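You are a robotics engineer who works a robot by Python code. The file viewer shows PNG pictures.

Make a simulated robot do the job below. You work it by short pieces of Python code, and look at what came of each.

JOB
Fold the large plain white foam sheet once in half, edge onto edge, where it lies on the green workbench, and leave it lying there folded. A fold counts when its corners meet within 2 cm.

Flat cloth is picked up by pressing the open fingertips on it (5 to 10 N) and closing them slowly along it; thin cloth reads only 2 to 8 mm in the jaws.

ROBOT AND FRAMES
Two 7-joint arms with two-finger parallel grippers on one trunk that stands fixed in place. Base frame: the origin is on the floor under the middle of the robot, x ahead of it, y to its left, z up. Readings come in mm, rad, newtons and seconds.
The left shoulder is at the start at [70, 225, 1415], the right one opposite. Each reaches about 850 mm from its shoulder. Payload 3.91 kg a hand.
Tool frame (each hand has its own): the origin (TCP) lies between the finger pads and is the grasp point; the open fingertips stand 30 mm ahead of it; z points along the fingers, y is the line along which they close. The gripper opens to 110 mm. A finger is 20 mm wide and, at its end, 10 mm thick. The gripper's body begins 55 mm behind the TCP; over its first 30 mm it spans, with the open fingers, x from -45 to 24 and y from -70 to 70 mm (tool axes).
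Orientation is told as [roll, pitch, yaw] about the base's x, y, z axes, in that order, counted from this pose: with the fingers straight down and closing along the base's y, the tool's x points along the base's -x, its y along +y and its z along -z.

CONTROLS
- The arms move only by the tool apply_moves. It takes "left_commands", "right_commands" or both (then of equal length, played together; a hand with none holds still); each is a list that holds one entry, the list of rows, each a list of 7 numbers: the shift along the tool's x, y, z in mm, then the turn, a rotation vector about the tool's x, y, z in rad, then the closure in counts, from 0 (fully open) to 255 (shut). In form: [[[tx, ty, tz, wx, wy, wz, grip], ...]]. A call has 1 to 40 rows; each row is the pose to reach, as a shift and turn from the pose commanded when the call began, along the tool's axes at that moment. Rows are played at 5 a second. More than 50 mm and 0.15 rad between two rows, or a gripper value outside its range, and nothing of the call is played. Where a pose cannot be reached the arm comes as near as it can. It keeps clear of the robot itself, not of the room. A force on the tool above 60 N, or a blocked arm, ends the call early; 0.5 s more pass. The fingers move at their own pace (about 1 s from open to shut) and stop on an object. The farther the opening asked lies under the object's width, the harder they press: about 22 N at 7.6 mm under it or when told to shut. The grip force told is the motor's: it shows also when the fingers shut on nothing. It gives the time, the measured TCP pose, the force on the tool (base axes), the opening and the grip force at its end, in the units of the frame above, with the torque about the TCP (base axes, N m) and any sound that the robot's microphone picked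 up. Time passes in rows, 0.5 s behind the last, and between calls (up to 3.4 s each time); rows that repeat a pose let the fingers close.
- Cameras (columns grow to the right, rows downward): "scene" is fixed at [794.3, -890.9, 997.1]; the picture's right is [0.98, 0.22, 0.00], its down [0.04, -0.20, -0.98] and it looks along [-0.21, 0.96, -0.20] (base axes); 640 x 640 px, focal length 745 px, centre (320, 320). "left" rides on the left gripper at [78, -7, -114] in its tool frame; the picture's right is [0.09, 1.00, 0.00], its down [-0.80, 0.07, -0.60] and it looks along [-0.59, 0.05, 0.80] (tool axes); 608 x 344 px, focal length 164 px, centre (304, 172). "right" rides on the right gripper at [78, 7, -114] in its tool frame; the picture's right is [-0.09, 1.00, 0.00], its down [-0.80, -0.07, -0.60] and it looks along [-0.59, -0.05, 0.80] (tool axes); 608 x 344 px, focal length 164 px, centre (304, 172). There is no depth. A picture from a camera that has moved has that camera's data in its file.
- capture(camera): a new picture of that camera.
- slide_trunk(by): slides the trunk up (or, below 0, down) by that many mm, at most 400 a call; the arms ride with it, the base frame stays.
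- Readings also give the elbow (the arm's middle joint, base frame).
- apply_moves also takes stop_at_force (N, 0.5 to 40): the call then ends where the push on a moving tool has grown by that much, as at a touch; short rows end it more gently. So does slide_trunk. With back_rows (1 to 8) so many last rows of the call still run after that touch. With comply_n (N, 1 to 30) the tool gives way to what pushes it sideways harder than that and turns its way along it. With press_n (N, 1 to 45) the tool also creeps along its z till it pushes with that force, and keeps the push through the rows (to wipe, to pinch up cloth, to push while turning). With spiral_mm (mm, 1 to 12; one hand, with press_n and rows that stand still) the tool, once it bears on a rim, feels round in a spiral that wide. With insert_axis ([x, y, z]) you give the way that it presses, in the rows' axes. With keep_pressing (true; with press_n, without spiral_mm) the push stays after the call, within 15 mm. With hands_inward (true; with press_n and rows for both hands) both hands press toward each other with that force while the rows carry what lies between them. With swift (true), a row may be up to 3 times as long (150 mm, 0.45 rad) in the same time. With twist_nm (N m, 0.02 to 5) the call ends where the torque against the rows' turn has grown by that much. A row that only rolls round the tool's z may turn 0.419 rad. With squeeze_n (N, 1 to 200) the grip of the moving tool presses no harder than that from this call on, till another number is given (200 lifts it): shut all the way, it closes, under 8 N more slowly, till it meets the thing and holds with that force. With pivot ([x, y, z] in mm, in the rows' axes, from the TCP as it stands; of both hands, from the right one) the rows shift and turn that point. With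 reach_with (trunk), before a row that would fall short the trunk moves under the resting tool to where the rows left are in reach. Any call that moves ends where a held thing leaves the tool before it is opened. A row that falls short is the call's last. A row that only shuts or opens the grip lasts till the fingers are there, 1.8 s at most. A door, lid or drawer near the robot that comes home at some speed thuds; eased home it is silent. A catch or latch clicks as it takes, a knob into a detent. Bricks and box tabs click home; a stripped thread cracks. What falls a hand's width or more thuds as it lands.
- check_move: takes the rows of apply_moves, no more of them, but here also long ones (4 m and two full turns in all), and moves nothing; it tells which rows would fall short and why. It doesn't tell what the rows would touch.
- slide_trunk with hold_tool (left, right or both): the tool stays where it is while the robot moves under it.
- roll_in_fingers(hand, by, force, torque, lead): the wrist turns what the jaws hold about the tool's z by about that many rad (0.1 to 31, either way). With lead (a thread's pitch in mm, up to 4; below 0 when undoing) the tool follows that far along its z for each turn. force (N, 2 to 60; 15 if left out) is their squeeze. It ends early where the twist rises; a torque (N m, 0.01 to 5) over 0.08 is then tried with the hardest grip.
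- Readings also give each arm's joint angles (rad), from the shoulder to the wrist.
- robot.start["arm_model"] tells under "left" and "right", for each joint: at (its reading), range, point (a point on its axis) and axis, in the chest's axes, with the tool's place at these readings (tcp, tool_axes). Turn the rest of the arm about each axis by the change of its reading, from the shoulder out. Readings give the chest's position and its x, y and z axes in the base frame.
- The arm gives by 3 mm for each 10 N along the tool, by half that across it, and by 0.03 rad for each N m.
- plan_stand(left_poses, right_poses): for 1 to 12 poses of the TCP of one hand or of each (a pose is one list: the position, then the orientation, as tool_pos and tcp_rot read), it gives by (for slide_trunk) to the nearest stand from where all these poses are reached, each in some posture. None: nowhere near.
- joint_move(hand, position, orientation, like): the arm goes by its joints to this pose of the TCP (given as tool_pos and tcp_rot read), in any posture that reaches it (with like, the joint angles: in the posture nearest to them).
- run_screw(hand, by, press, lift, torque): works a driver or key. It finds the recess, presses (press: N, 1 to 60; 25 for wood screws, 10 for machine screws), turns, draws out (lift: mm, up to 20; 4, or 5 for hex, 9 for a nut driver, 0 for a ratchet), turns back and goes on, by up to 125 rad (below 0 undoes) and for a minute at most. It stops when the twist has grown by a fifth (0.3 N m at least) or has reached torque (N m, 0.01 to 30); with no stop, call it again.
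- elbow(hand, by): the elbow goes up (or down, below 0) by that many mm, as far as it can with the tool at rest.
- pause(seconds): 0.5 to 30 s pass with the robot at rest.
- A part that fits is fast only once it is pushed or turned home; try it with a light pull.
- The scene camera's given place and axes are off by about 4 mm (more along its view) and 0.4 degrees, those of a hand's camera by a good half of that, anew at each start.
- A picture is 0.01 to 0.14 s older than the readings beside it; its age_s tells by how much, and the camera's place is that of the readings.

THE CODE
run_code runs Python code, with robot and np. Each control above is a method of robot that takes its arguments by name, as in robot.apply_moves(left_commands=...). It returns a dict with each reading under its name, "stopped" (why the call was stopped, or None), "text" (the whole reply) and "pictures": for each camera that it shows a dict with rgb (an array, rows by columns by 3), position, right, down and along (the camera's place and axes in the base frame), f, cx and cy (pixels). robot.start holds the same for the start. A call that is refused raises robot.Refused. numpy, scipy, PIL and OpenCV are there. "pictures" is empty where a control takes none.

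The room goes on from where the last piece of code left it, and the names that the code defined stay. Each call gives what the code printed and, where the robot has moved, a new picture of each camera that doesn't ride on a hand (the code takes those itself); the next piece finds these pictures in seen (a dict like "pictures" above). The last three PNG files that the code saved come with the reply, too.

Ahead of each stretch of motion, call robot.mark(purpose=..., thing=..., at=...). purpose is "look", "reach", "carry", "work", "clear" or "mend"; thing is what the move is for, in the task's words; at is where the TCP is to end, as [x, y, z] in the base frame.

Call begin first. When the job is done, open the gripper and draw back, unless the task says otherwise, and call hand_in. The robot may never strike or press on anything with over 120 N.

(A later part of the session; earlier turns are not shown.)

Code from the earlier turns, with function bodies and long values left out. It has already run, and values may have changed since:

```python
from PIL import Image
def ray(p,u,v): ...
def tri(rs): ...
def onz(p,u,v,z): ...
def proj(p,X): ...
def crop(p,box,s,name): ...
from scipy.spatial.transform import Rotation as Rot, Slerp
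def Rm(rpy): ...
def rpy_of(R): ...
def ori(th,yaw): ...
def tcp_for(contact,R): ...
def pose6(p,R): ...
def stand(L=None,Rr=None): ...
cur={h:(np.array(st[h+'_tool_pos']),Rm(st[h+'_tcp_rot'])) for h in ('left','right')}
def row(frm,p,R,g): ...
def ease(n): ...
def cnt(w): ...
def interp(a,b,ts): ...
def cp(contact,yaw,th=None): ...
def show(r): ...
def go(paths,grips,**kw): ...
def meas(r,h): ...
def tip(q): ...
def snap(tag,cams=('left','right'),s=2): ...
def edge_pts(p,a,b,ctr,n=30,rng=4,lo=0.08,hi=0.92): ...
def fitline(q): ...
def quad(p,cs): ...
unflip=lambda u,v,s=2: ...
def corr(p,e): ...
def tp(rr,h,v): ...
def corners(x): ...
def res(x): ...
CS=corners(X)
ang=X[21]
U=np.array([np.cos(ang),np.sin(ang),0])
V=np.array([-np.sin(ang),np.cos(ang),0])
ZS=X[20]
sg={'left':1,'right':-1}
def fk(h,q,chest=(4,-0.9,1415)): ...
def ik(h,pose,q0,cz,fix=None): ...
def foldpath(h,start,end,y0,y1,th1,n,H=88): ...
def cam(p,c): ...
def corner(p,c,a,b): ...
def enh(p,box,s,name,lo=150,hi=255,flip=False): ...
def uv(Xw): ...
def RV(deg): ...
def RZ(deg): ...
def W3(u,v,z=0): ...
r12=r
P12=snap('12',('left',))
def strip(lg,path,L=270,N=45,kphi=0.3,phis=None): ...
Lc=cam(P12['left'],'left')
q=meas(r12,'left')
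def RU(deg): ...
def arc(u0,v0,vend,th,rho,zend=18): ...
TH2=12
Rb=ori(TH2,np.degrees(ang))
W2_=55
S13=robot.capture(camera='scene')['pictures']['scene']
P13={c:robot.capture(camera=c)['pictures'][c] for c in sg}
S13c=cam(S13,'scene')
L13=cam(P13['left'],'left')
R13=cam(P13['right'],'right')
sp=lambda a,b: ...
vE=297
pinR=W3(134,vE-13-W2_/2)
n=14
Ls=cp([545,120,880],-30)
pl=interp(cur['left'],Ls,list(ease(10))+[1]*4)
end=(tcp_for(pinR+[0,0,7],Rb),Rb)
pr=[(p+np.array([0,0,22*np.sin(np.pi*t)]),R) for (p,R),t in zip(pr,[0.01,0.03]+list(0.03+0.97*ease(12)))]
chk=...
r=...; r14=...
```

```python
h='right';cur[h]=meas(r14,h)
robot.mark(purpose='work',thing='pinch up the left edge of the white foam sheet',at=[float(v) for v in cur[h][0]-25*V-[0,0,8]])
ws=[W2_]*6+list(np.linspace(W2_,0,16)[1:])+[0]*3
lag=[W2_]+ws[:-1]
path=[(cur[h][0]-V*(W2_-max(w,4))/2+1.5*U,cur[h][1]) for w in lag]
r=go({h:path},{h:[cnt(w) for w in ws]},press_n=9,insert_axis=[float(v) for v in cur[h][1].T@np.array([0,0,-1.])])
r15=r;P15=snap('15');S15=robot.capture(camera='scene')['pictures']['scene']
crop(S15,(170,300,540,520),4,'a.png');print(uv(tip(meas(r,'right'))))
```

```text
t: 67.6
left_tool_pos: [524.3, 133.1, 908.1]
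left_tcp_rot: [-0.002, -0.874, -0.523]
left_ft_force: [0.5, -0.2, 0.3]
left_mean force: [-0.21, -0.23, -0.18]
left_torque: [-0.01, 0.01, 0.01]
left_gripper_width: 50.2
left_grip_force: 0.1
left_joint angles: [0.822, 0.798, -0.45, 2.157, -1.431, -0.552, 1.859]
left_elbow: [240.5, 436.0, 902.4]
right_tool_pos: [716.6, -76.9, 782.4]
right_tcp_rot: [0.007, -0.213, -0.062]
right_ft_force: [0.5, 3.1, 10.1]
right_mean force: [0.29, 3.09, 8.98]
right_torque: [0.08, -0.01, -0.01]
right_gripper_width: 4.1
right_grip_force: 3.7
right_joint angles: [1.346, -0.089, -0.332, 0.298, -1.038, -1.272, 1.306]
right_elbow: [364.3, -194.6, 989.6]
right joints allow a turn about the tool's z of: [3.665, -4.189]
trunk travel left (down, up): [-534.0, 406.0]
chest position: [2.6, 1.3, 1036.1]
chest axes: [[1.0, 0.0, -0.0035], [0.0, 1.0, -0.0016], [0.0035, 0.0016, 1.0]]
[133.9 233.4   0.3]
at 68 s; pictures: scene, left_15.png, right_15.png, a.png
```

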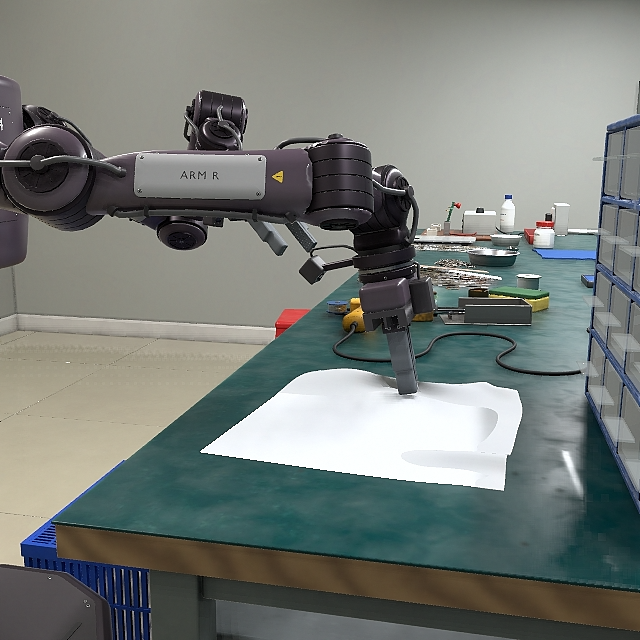

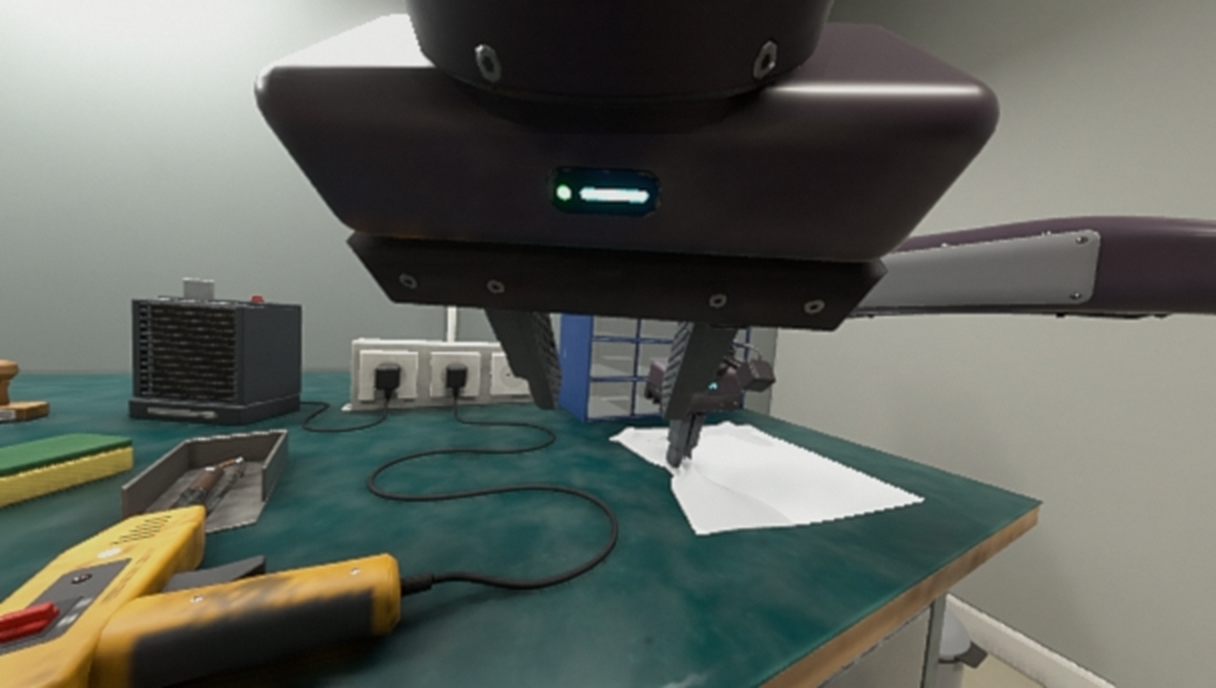

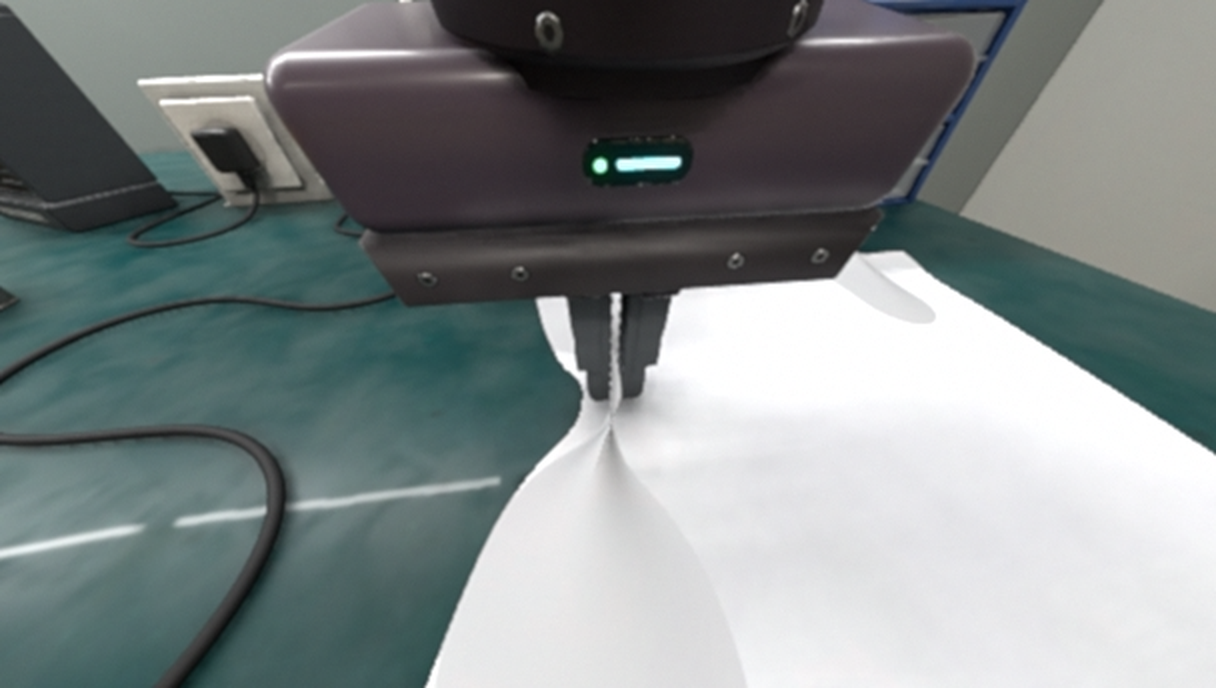

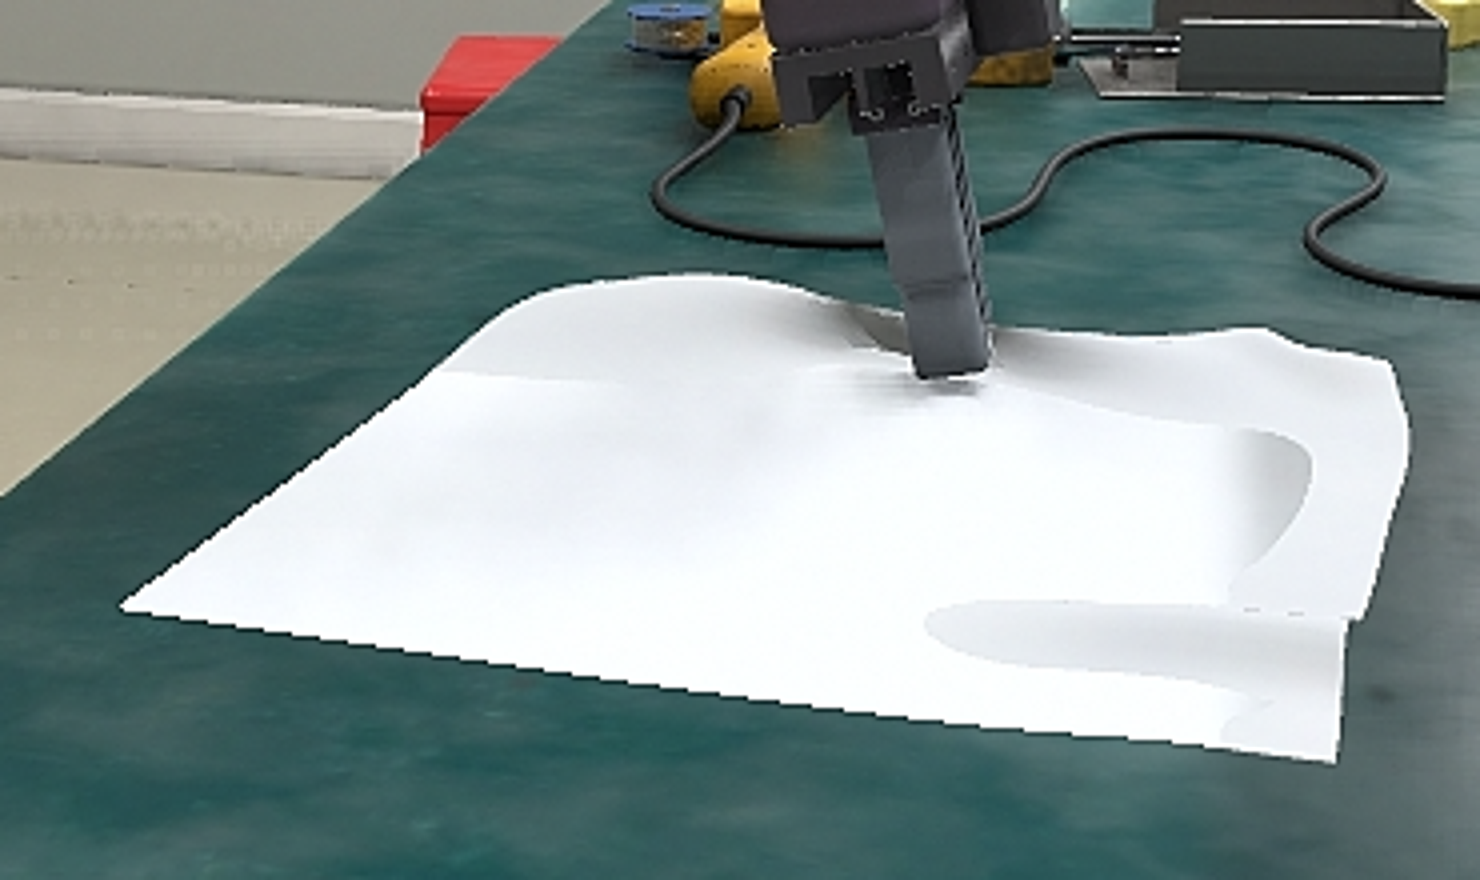

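```python
S15c=cam(S15,'scene')
A15=onz(S15c,*sp(119,607),ZS);D15=onz(S15c,*sp(1337,764),ZS+3);print(uv(A15),uv(D15))
h='right';cur[h]=meas(r15,h);Pr=tip(cur[h]);Rr0=cur[h][1]
M=(A15+D15)/2;M[2]=Pr[2];F=(M-Pr)/np.linalg.norm(M-Pr);AX=np.cross([0,0,1],F);print(F,AX,np.linalg.norm(M-Pr))
def RA(deg): return Rot.from_rotvec(AX*np.radians(deg)).as_matrix()
def fp(b,z,a,du=0): R=RA(a)@Rr0;return (tcp_for(Pr+b*F+du*AX+[0,0,z],R),R)
first=[(0,5,0),(1,13,0),(4,25,0),(9,38,1),(17,52,3),(27,65,6),(39,78,10),(53,89,15),(68,97,21),(84,101,27),(96,102,31)]
second=[(112,98,37),(128,89,43),(142,76,48),(154,60,52),(163,43,55),(169,28,57),(172,20,58)]
chk=robot.check_move(right_commands=[[row(cur[h],*fp(*q),255) for q in first+second]])['text'];print(chk)
if chk.startswith('every'):
    robot.mark(purpose='work',thing='fold the white foam sheet, left edge onto right edge',at=[float(v) for v in fp(*second[-1])[0]])
    r=go({h:[fp(*q) for q in first]},{h:[255]*len(first)})
    r16=r;P16=snap('16');S16=robot.capture(camera='scene')['pictures']['scene']
    crop(S16,(170,260,540,520),4,'a.png');print(uv(tip(meas(r,'right'))))
```

```text
[-8.6  1.4  0. ] [257.5 -11.    3. ]
[-0.104 -0.995  0.   ] [ 0.995 -0.104  0.   ] 238.38945423875055
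every row is in reach
t: 70.5
left_tool_pos: [525.3, 130.7, 908.6]
left_tcp_rot: [-0.002, -0.874, -0.523]
left_ft_force: [-0.1, 0.8, -0.2]
left_torque: [-0.05, -0.04, 0.04]
left_gripper_width: 50.2
left_grip_force: 0.1
left_joint angles: [0.82, 0.801, -0.449, 2.161, -1.429, -0.552, 1.859]
left_elbow: [240.5, 436.0, 902.4]
right_tool_pos: [706.4, -190.1, 875.0]
right_tcp_rot: [0.556, -0.206, -0.183]
right_ft_force: [0.2, -0.6, -0.2]
right_torque: [-0.03, -0.01, 0.01]
right_gripper_width: 1.9
right_grip_force: 22.2
right_joint angles: [1.286, -0.026, 0.862, 0.567, -1.492, -1.815, 1.255]
right_elbow: [359.9, -231.6, 967.1]
right joints allow a turn about the tool's z of: [4.189, -0.175]
trunk travel left (down, up): [-534.0, 406.0]
chest position: [4.2, 0.1, 1037.7]
chest axes: [[1.0, 0.0, -0.0047], [0.0, 1.0, -0.0005], [0.0047, 0.0005, 1.0]]
[131.8 135.8  97.3]
at 70 s; pictures: scene, left_16.png, right_16.png, a.png
```

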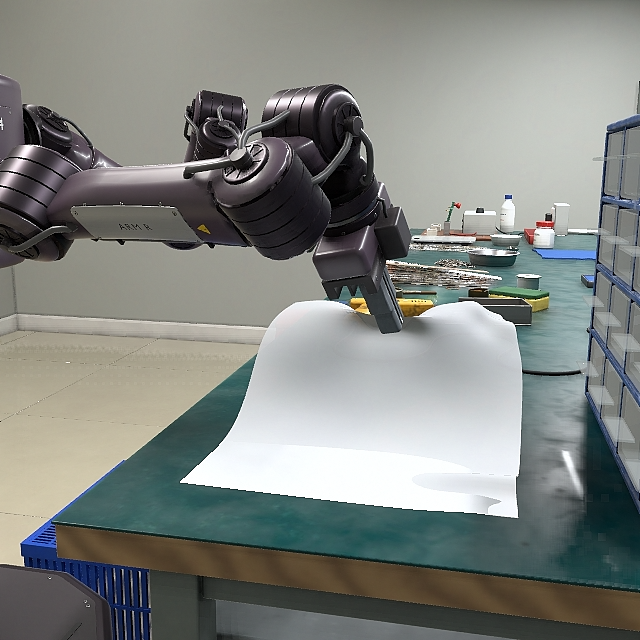

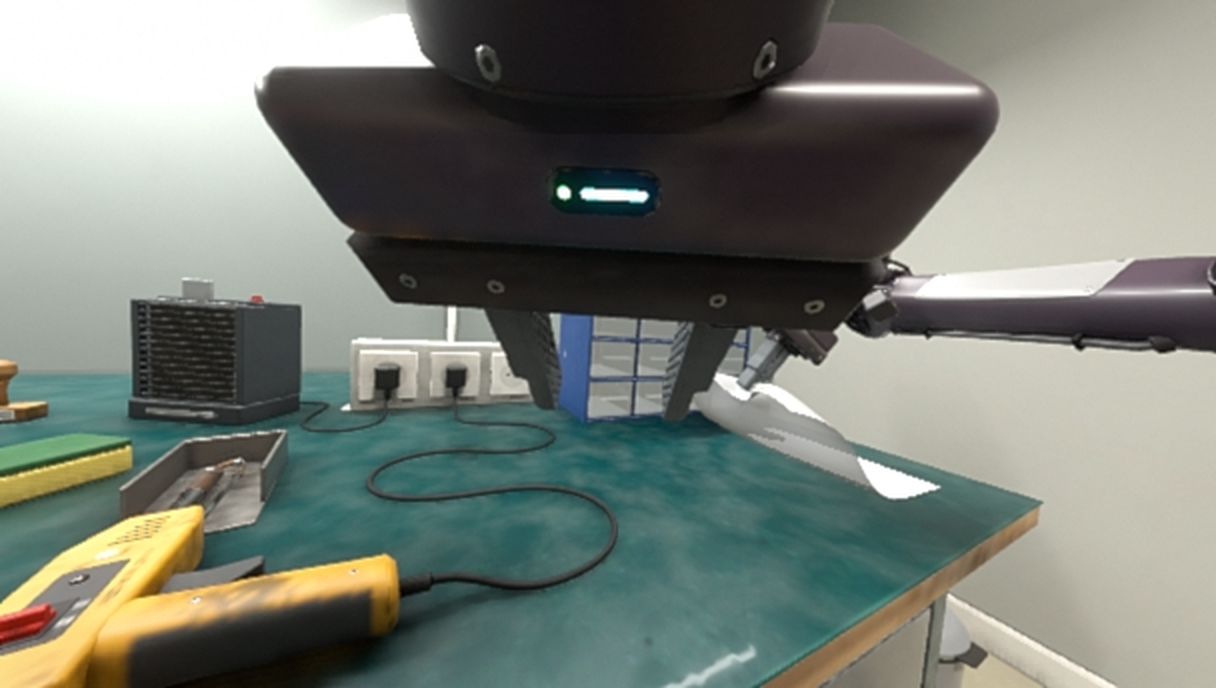

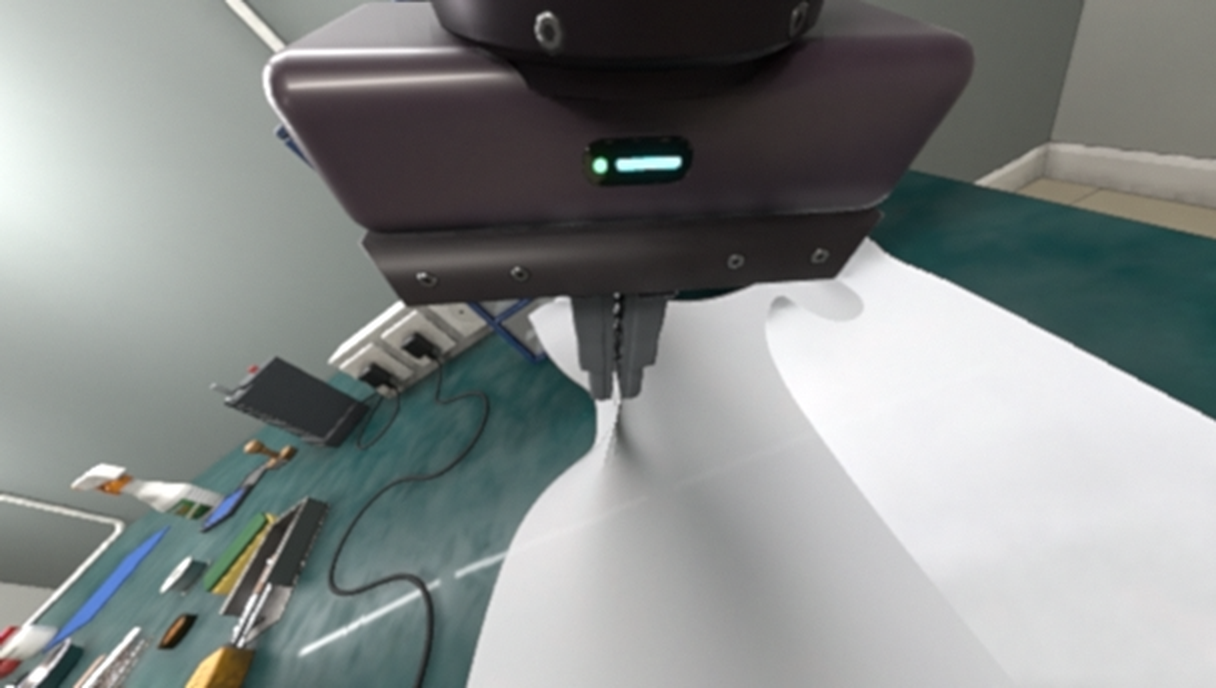

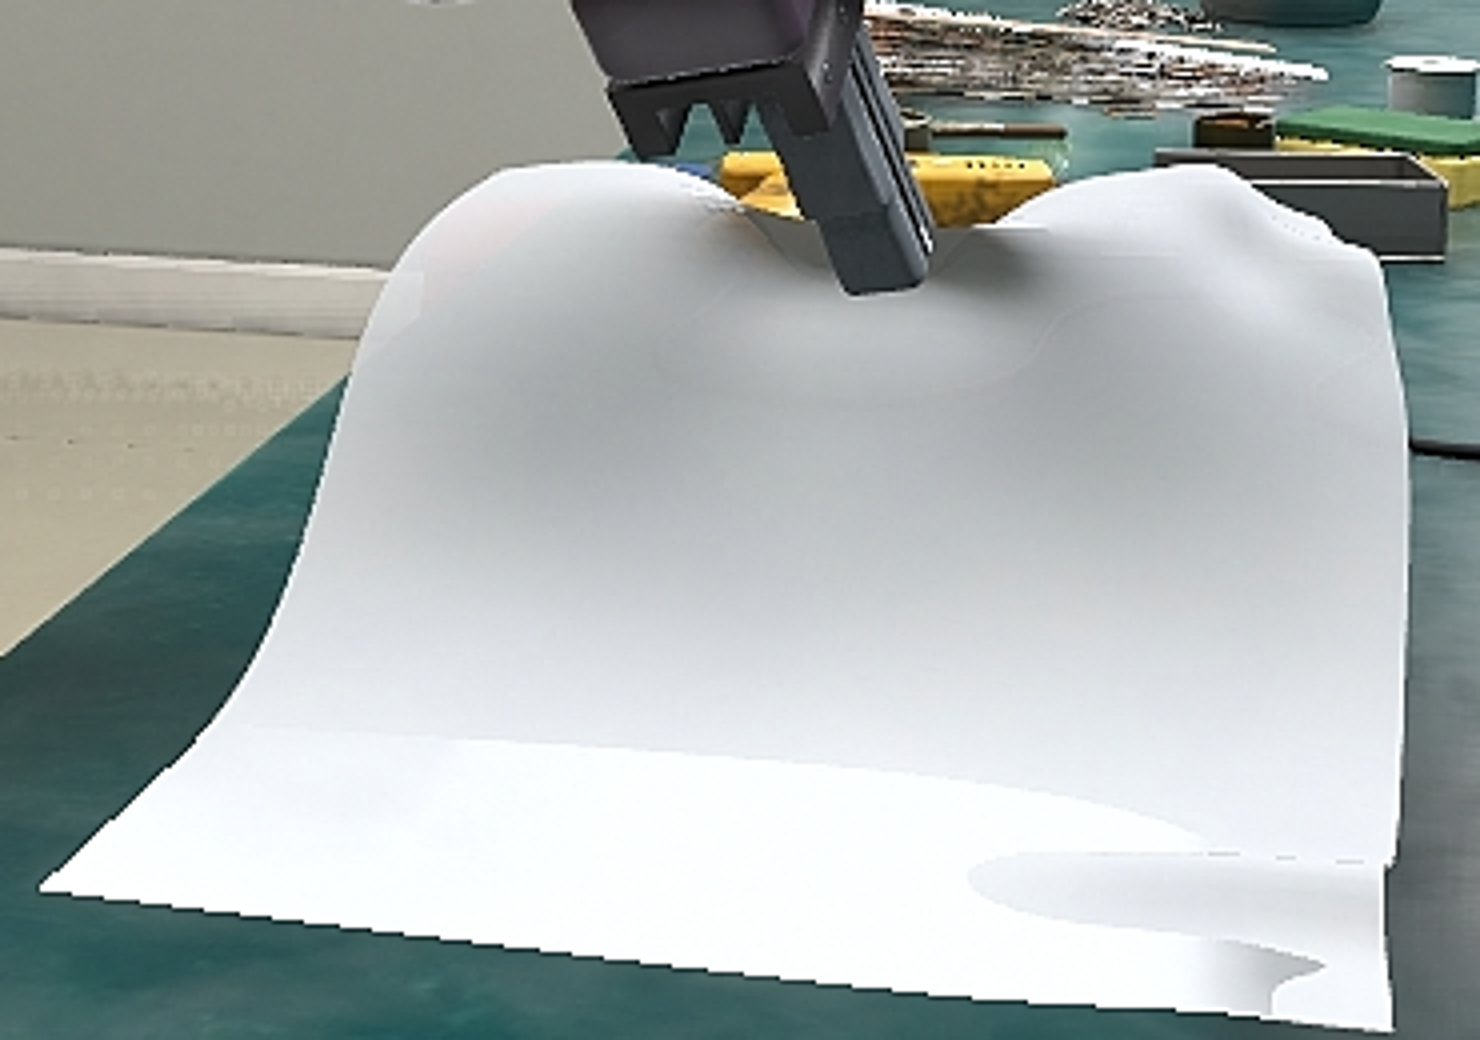

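```python
S17=robot.capture(camera='scene')['pictures']['scene'];P17={c:robot.capture(camera=c)['pictures'][c] for c in sg}
print(np.abs(S17['rgb'].astype(int)-S16['rgb'])[290:520,170:540].mean())
S17c=cam(S17,'scene');L17=cam(P17['left'],'left');R17=cam(P17['right'],'right')
sq=lambda a,b:(170+a/4,260+b/4)
print('A',uv(onz(S17c,*sq(38,888),ZS)),'D',uv(onz(S17c,*sq(1393,1030),ZS+3)))
# near edge profile, assuming u about 0
for q in [(120,812),(200,738),(250,670),(300,565),(335,430),(365,330),(420,240),(500,172)]:
    o,d=ray(S17c,*sq(*q));u0=-3
    t=((CS[0]+u0*U-o)@U)/(d@U);print(q,uv(o+t*d))
enh(P17['left'],(320,160,500,270),7,'b.png',20,255,True)
crop(S17,(170,260,540,540),4,'a.png')
```

```text
0.7578652565609088
A [  3.8 -63.6   0. ] D [269.2 -54.8   3. ]
(120, 812) [ -3.  -10.5  -5.4]
(200, 738) [-3.  33.4 -4.2]
(250, 670) [-3. 64.  2.]
(300, 565) [-3.  97.3 18.5]
(335, 430) [ -3.  122.8  47.3]
(365, 330) [ -3.  145.4  68.8]
(420, 240) [ -3.  189.4  84.6]
(500, 172) [ -3.  261.6  91.4]
at 70 s; pictures: b.png, a.png
```

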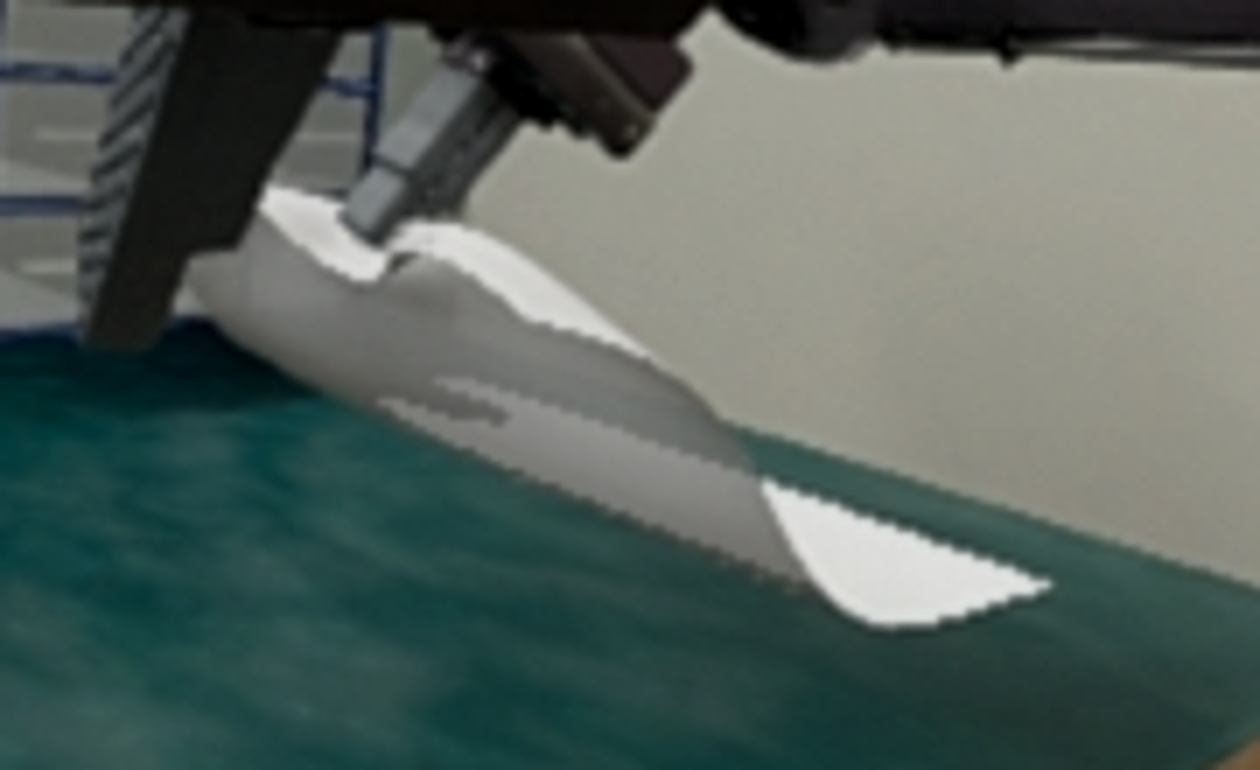

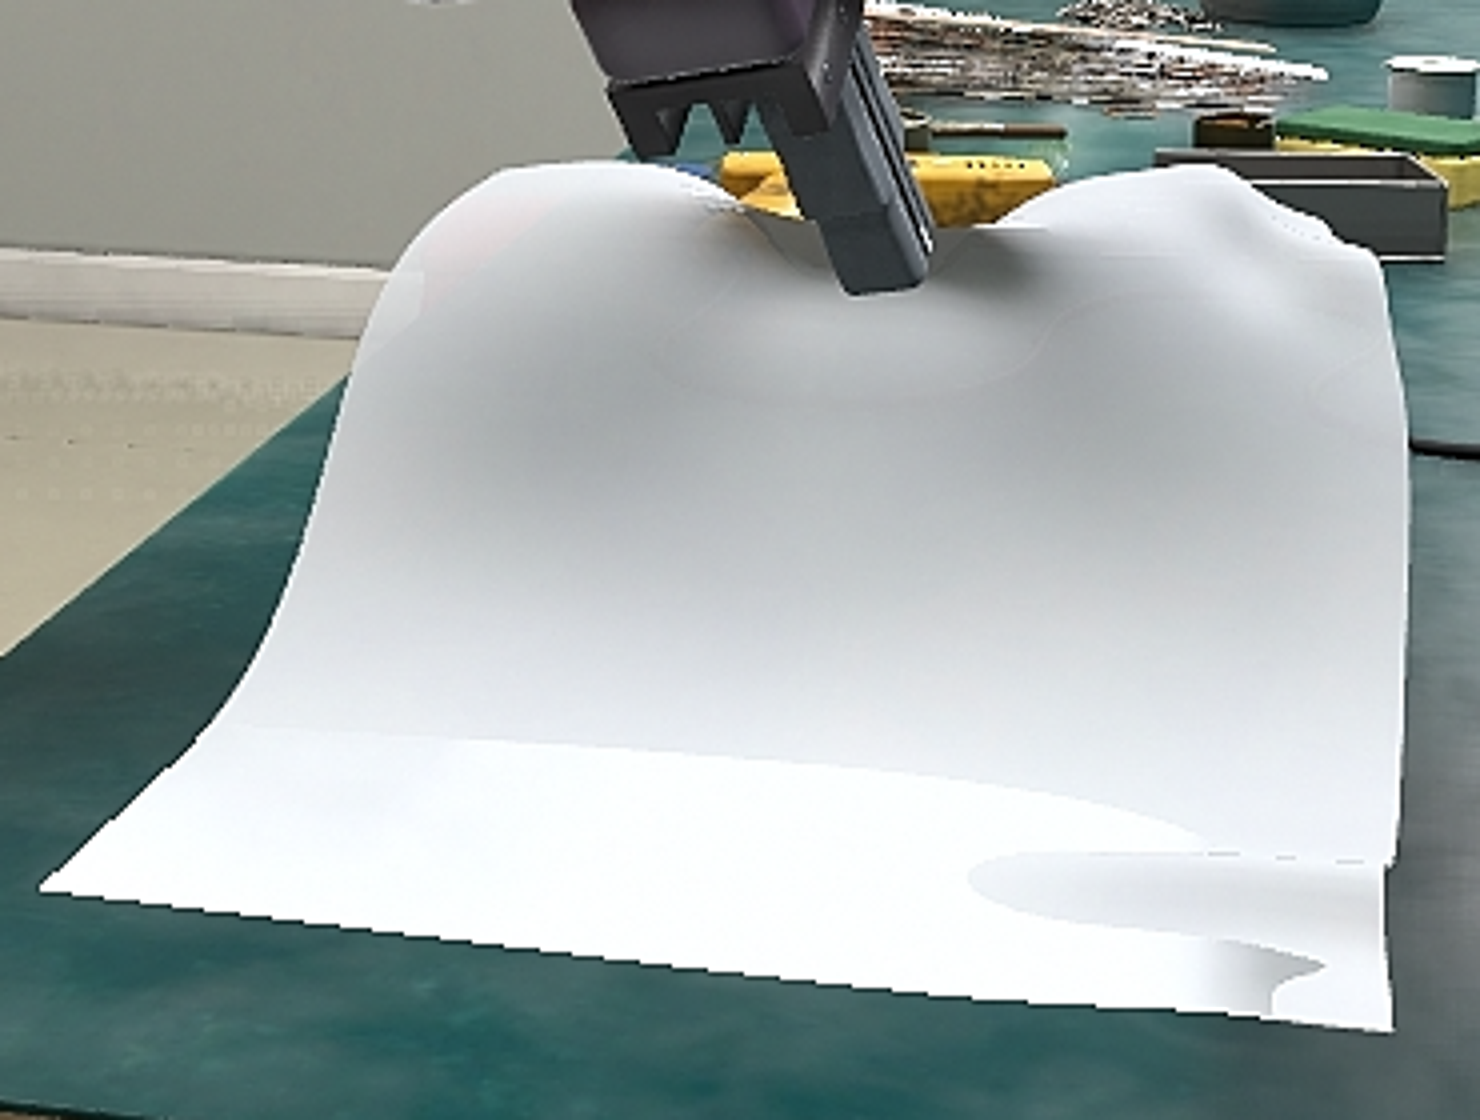

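```python
for h in sg: cur[h]=meas(r16,h)
THP=65;YP=-22
pinL=W3(14,72)
from scipy.interpolate import PchipInterpolator
def spl(keys,n):
    keys=np.array(keys,float);d=np.r_[0,np.cumsum(np.linalg.norm(np.diff(keys[:,:3],axis=0),axis=1))];d/=d[-1]
    return PchipInterpolator(d,keys)(ease(n))
c0=tip(cur['left'])
ks=spl([[*c0,-30,50],[530,30,820,-27,58],[528,-110,790,-24,63],[548,-205,778,YP,THP],[*(pinL+[0,0,12]),YP,THP]],16)
pl=[cp(k[:3],k[3],k[4]) for k in ks]
p0,Rq=cur['right']
pr=[(p0+t*(62*V+0*U),Rq) for t in list(ease(9))+[1]*7]
# rehearsal of what follows: pin, then the rest of the arc
Pr2=Pr.copy();F=-V.copy();AX=U.copy()
rest=[(48,100,31),(64,102,32),(80,103,34),(96,102,37),(112,98,41),(128,89,45),(142,76,49),(154,60,53),(163,43,56),(169,28,58),(172,20,58)]
def fp2(b,z,a,du=0): R=RA(a-31)@Rq;return (tcp_for(W3(132+du,234-b,z),R),R)
pr2=[fp2(*q) for q in rest];pl2=[cp(pinL,YP,THP)]*len(rest)
chk=robot.check_move(left_commands=[[row(cur['left'],*q,250) for q in pl+pl2]],right_commands=[[row(cur['right'],*q,255) for q in pr+pr2]])['text'];print(chk)
```

```text
left hand would fall short: row 13, 14, 15, 16 (row 13: the arm would meet the other arm; short by 4.0 mm and 0.0 rad; another posture of the arm reaches the last pose; with reach_with the robot looks for a place from which the rows are in reach)
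at 70 s; pictures: scene
```

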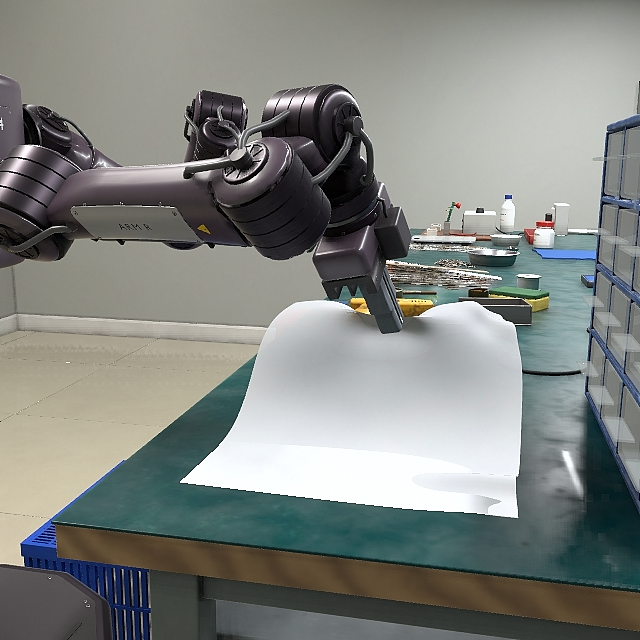

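```python
def leftpath(pinL,YP,THP,n=16):
    ks=spl([[*c0,-30,50],[530,30,815,-30,58],[528,-100,783,(YP-30)/2,THP-2],[*(pinL+[-30,22,22]),YP,THP],[*(pinL+[0,0,10]),YP,THP]],n)
    return [cp(k[:3],k[3],k[4]) for k in ks]
for vp,YP,THP in ((72,-22,72),(72,-30,65),(72,-30,70),(80,-30,68),(72,-36,66),(82,-36,68),(60,-36,70)):
    pinL=W3(14,vp);pl=leftpath(pinL,YP,THP);pl2=[cp(pinL,YP,THP)]*len(rest)
    chk=robot.check_move(left_commands=[[row(cur['left'],*q,250) for q in pl+pl2]],right_commands=[[row(cur['right'],*q,255) for q in pr+pr2]])['text'];print(vp,YP,THP,chk[:160])
```

```text
72 -22 72 every row is in reach
72 -30 65 every row is in reach
72 -30 70 every row is in reach
80 -30 68 every row is in reach
72 -36 66 every row is in reach
82 -36 68 every row is in reach
60 -36 70 every row is in reach
at 70 s; pictures: scene
```

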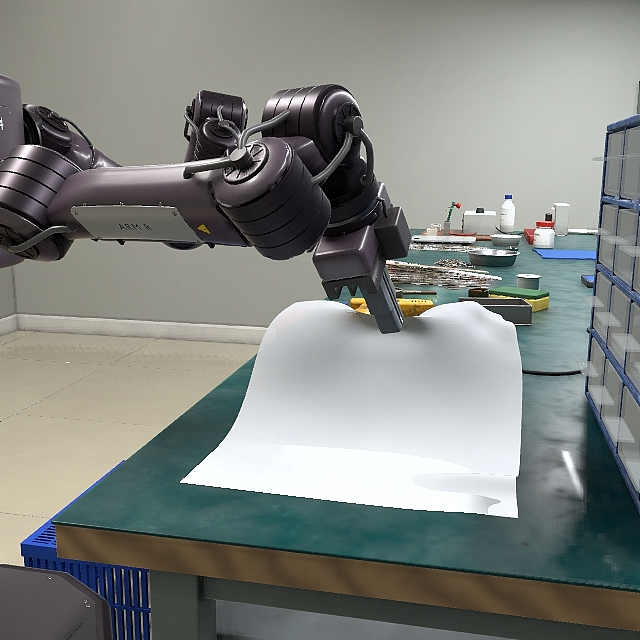

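```python
YP,THP=-30,66;pinL=W3(15,72);pl=leftpath(pinL,YP,THP)
robot.mark(purpose='mend',thing='draw the foam sheet back to its place and hold its lying half down',at=[float(v) for v in cp(pinL,YP,THP)[0]])
r=go({'left':pl,'right':pr},{'left':[250]*16,'right':[255]*16})
r18=r;P18=snap('18');S18=robot.capture(camera='scene')['pictures']['scene']
crop(S18,(170,260,540,540),4,'a.png');print([uv(tip(meas(r,k))) for k in sg])
```

```text
t: 74.7
left_tool_pos: [566.5, -219.3, 782.1]
left_tcp_rot: [0.01, -1.153, -0.531]
left_ft_force: [0.4, 0.9, -0.6]
left_torque: [-0.01, 0.02, 0.01]
left_gripper_width: 1.8
left_grip_force: 0.1
left_joint angles: [0.864, 0.01, -1.37, 1.428, 0.183, -0.895, 0.906]
left_elbow: [300.4, 209.2, 845.2]
right_tool_pos: [709.8, -127.5, 875.4]
right_tcp_rot: [0.556, -0.206, -0.185]
right_ft_force: [0.7, 0.3, 1.2]
right_torque: [-0.01, 0.0, 0.04]
right_gripper_width: 1.9
right_grip_force: 22.0
right_joint angles: [1.208, -0.18, 0.742, 0.749, -1.267, -1.763, 1.136]
right_elbow: [354.6, -185.6, 943.7]
left joints allow a turn about the tool's z of: [2.793, -1.047]
right joints allow a turn about the tool's z of: [1.745, -4.363]
trunk travel left (down, up): [-534.0, 406.0]
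chest position: [5.4, -1.0, 1038.1]
chest axes: [[1.0, 0.0, -0.005], [0.0, 1.0, 0.0009], [0.005, -0.0009, 1.0]]
[array([17.8, 71.1, 10.1]), array([131.2, 198.5,  97.7])]
at 75 s; pictures: scene, left_18.png, right_18.png, a.png
```

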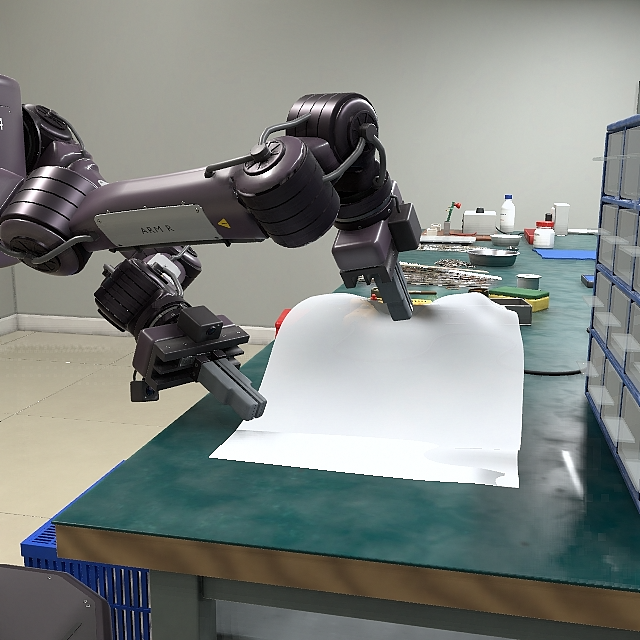

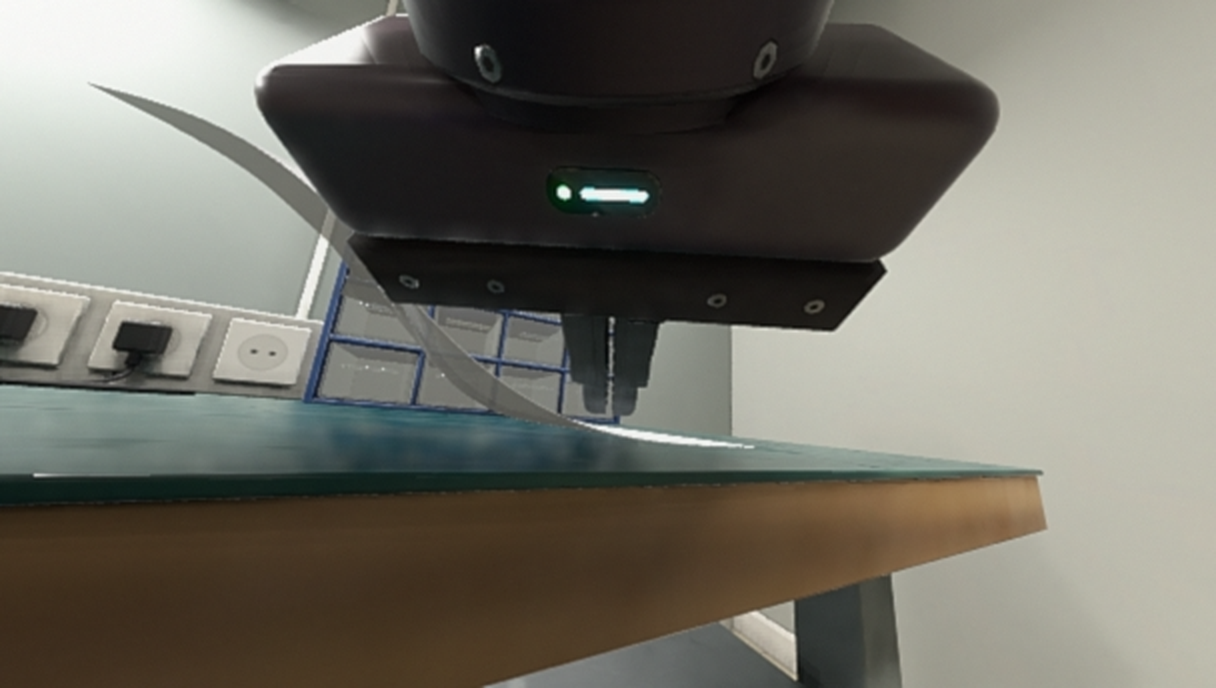

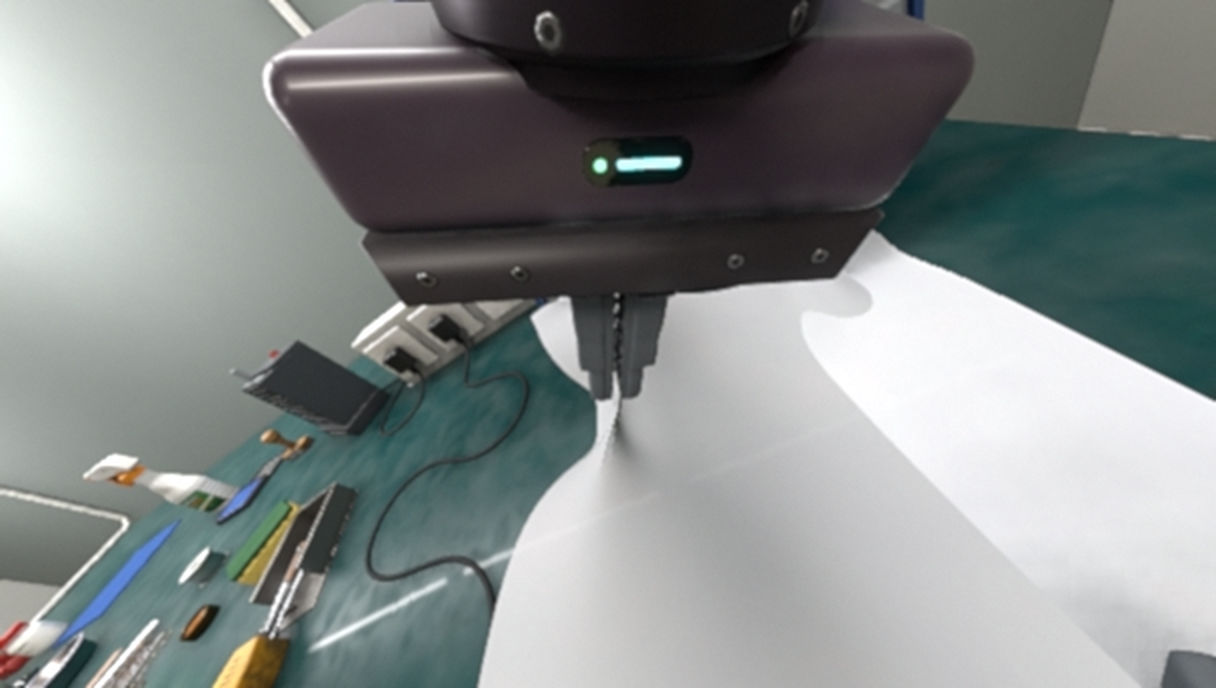

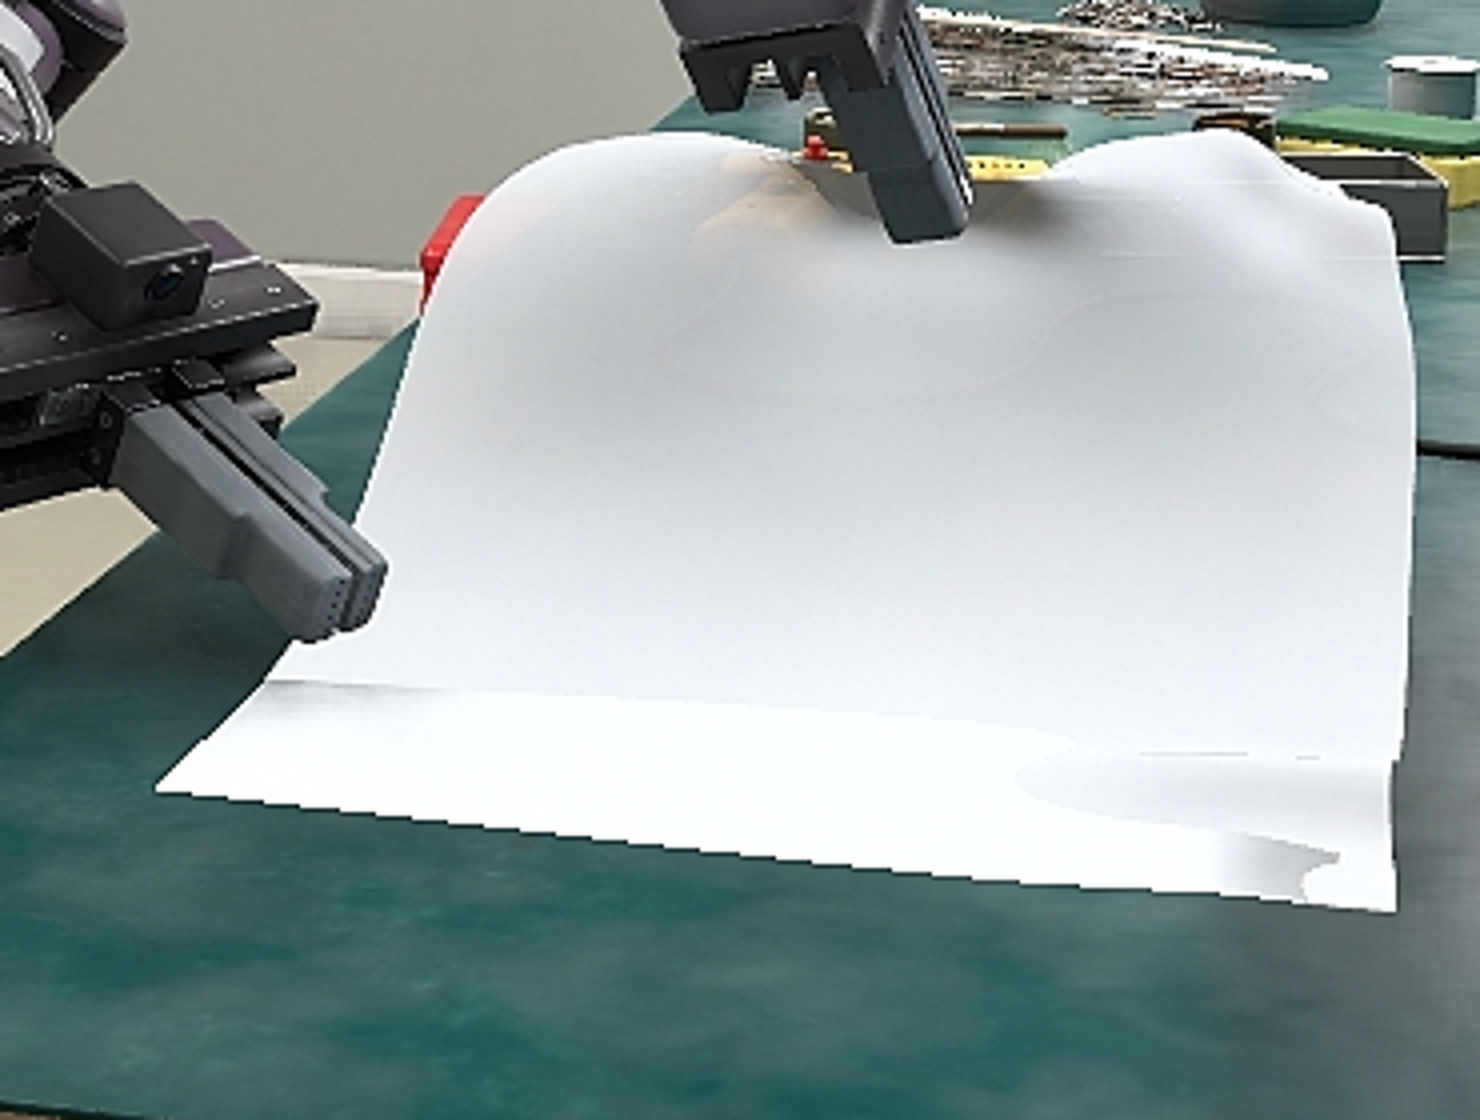

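```python
for h in sg: cur[h]=meas(r18,h)
h='left';R=cur[h][1]
robot.mark(purpose='work',thing='hold down the lying half of the white foam sheet',at=[float(v) for v in cur[h][0]-[0,0,10]])
path=[(cur[h][0]+np.array([0,0,-z]),R) for z in (3,6,7,7,7)]
r=go({h:path},{h:[250]*5},press_n=5,insert_axis=[float(v) for v in R.T@np.array([0,0,-1.])],keep_pressing=True)
cur['left']=meas(r,'left');cur['right']=meas(r,'right');Rq=cur['right'][1]
print([uv(tip(cur[k])) for k in sg])
mid=[(40,99,31),(50,101,32),(64,104,34),(80,106,37),(96,105,40),(112,100,44),(126,92,48),(136,84,51)]
def fp2(b,z,a,du=0): R=RA(a-31)@Rq;return (tcp_for(W3(132+du,234-b,z),R),R)
chk=robot.check_move(right_commands=[[row(cur['right'],*fp2(*q),255) for q in mid+rest[-5:]]])['text'];print(chk)
if chk.startswith('every'):
    robot.mark(purpose='work',thing='fold the white foam sheet, left edge onto right edge',at=[float(v) for v in fp2(*rest[-1])[0]])
    r=go({'right':[fp2(*q) for q in mid]},{'right':[255]*len(mid)})
    r19=r;P19=snap('19');S19=robot.capture(camera='scene')['pictures']['scene']
    crop(S19,(170,260,540,540),4,'a.png');print([uv(tip(meas(r,k))) for k in sg])
```

```text
t: 75.9
left_tool_pos: [568.0, -219.5, 773.1]
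left_tcp_rot: [0.002, -1.163, -0.525]
left_ft_force: [0.5, 0.7, 6.1]
left_mean force: [0.26, 0.74, 6.13]
left_still pressing with: 5
left_torque: [-0.04, -0.12, 0.05]
left_gripper_width: 1.7
left_grip_force: 0.1
left_joint angles: [0.857, 0.01, -1.393, 1.405, 0.216, -0.867, 0.904]
left_elbow: [299.4, 209.5, 846.4]
right_tool_pos: [711.3, -127.0, 874.9]
right_tcp_rot: [0.556, -0.206, -0.185]
right_ft_force: [0.4, 0.4, -0.6]
right_mean force: [0.15, 0.16, 0.13]
right_torque: [-0.04, 0.01, -0.01]
right_gripper_width: 1.9
right_grip_force: 22.2
right_joint angles: [1.208, -0.18, 0.74, 0.749, -1.267, -1.759, 1.136]
right_elbow: [351.4, -183.7, 947.1]
left joints allow a turn about the tool's z of: [3.142, -1.047]
trunk travel left (down, up): [-534.0, 406.0]
chest position: [3.5, -0.7, 1037.2]
chest axes: [[1.0, 0.0001, -0.0043], [-0.0001, 1.0, 0.0005], [0.0043, -0.0005, 1.0]]
[array([19.4, 70.8,  1.3]), array([132.6, 199.1,  97.2])]
every row is in reach
t: 78.0
left_tool_pos: [567.9, -219.6, 773.1]
left_tcp_rot: [0.006, -1.16, -0.527]
left_ft_force: [0.8, 0.3, 5.5]
left_still pressing with: 5
left_torque: [-0.08, -0.13, -0.01]
left_gripper_width: 1.7
left_grip_force: 0.3
left_joint angles: [0.857, 0.01, -1.393, 1.407, 0.216, -0.869, 0.904]
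left_elbow: [296.7, 208.1, 843.8]
right_tool_pos: [702.8, -237.8, 855.1]
right_tcp_rot: [0.899, -0.146, -0.243]
right_ft_force: [0.4, 0.1, 0.2]
right_torque: [-0.04, 0.0, -0.01]
right_gripper_width: 1.9
right_grip_force: 21.9
right_joint angles: [1.26, 0.045, 1.271, 0.522, -1.304, -1.838, 0.916]
right_elbow: [356.9, -258.2, 954.5]
right joints allow a turn about the tool's z of: [4.538, 0.0]
trunk travel left (down, up): [-534.0, 406.0]
chest position: [4.3, -1.3, 1038.8]
chest axes: [[1.0, 0.0001, -0.0045], [-0.0001, 1.0, 0.0012], [0.0045, -0.0012, 1.0]]
[array([19.3, 70.8,  1.3]), array([131.1,  96.1,  84.5])]
at 78 s; pictures: scene, left_19.png, right_19.png, a.png
```

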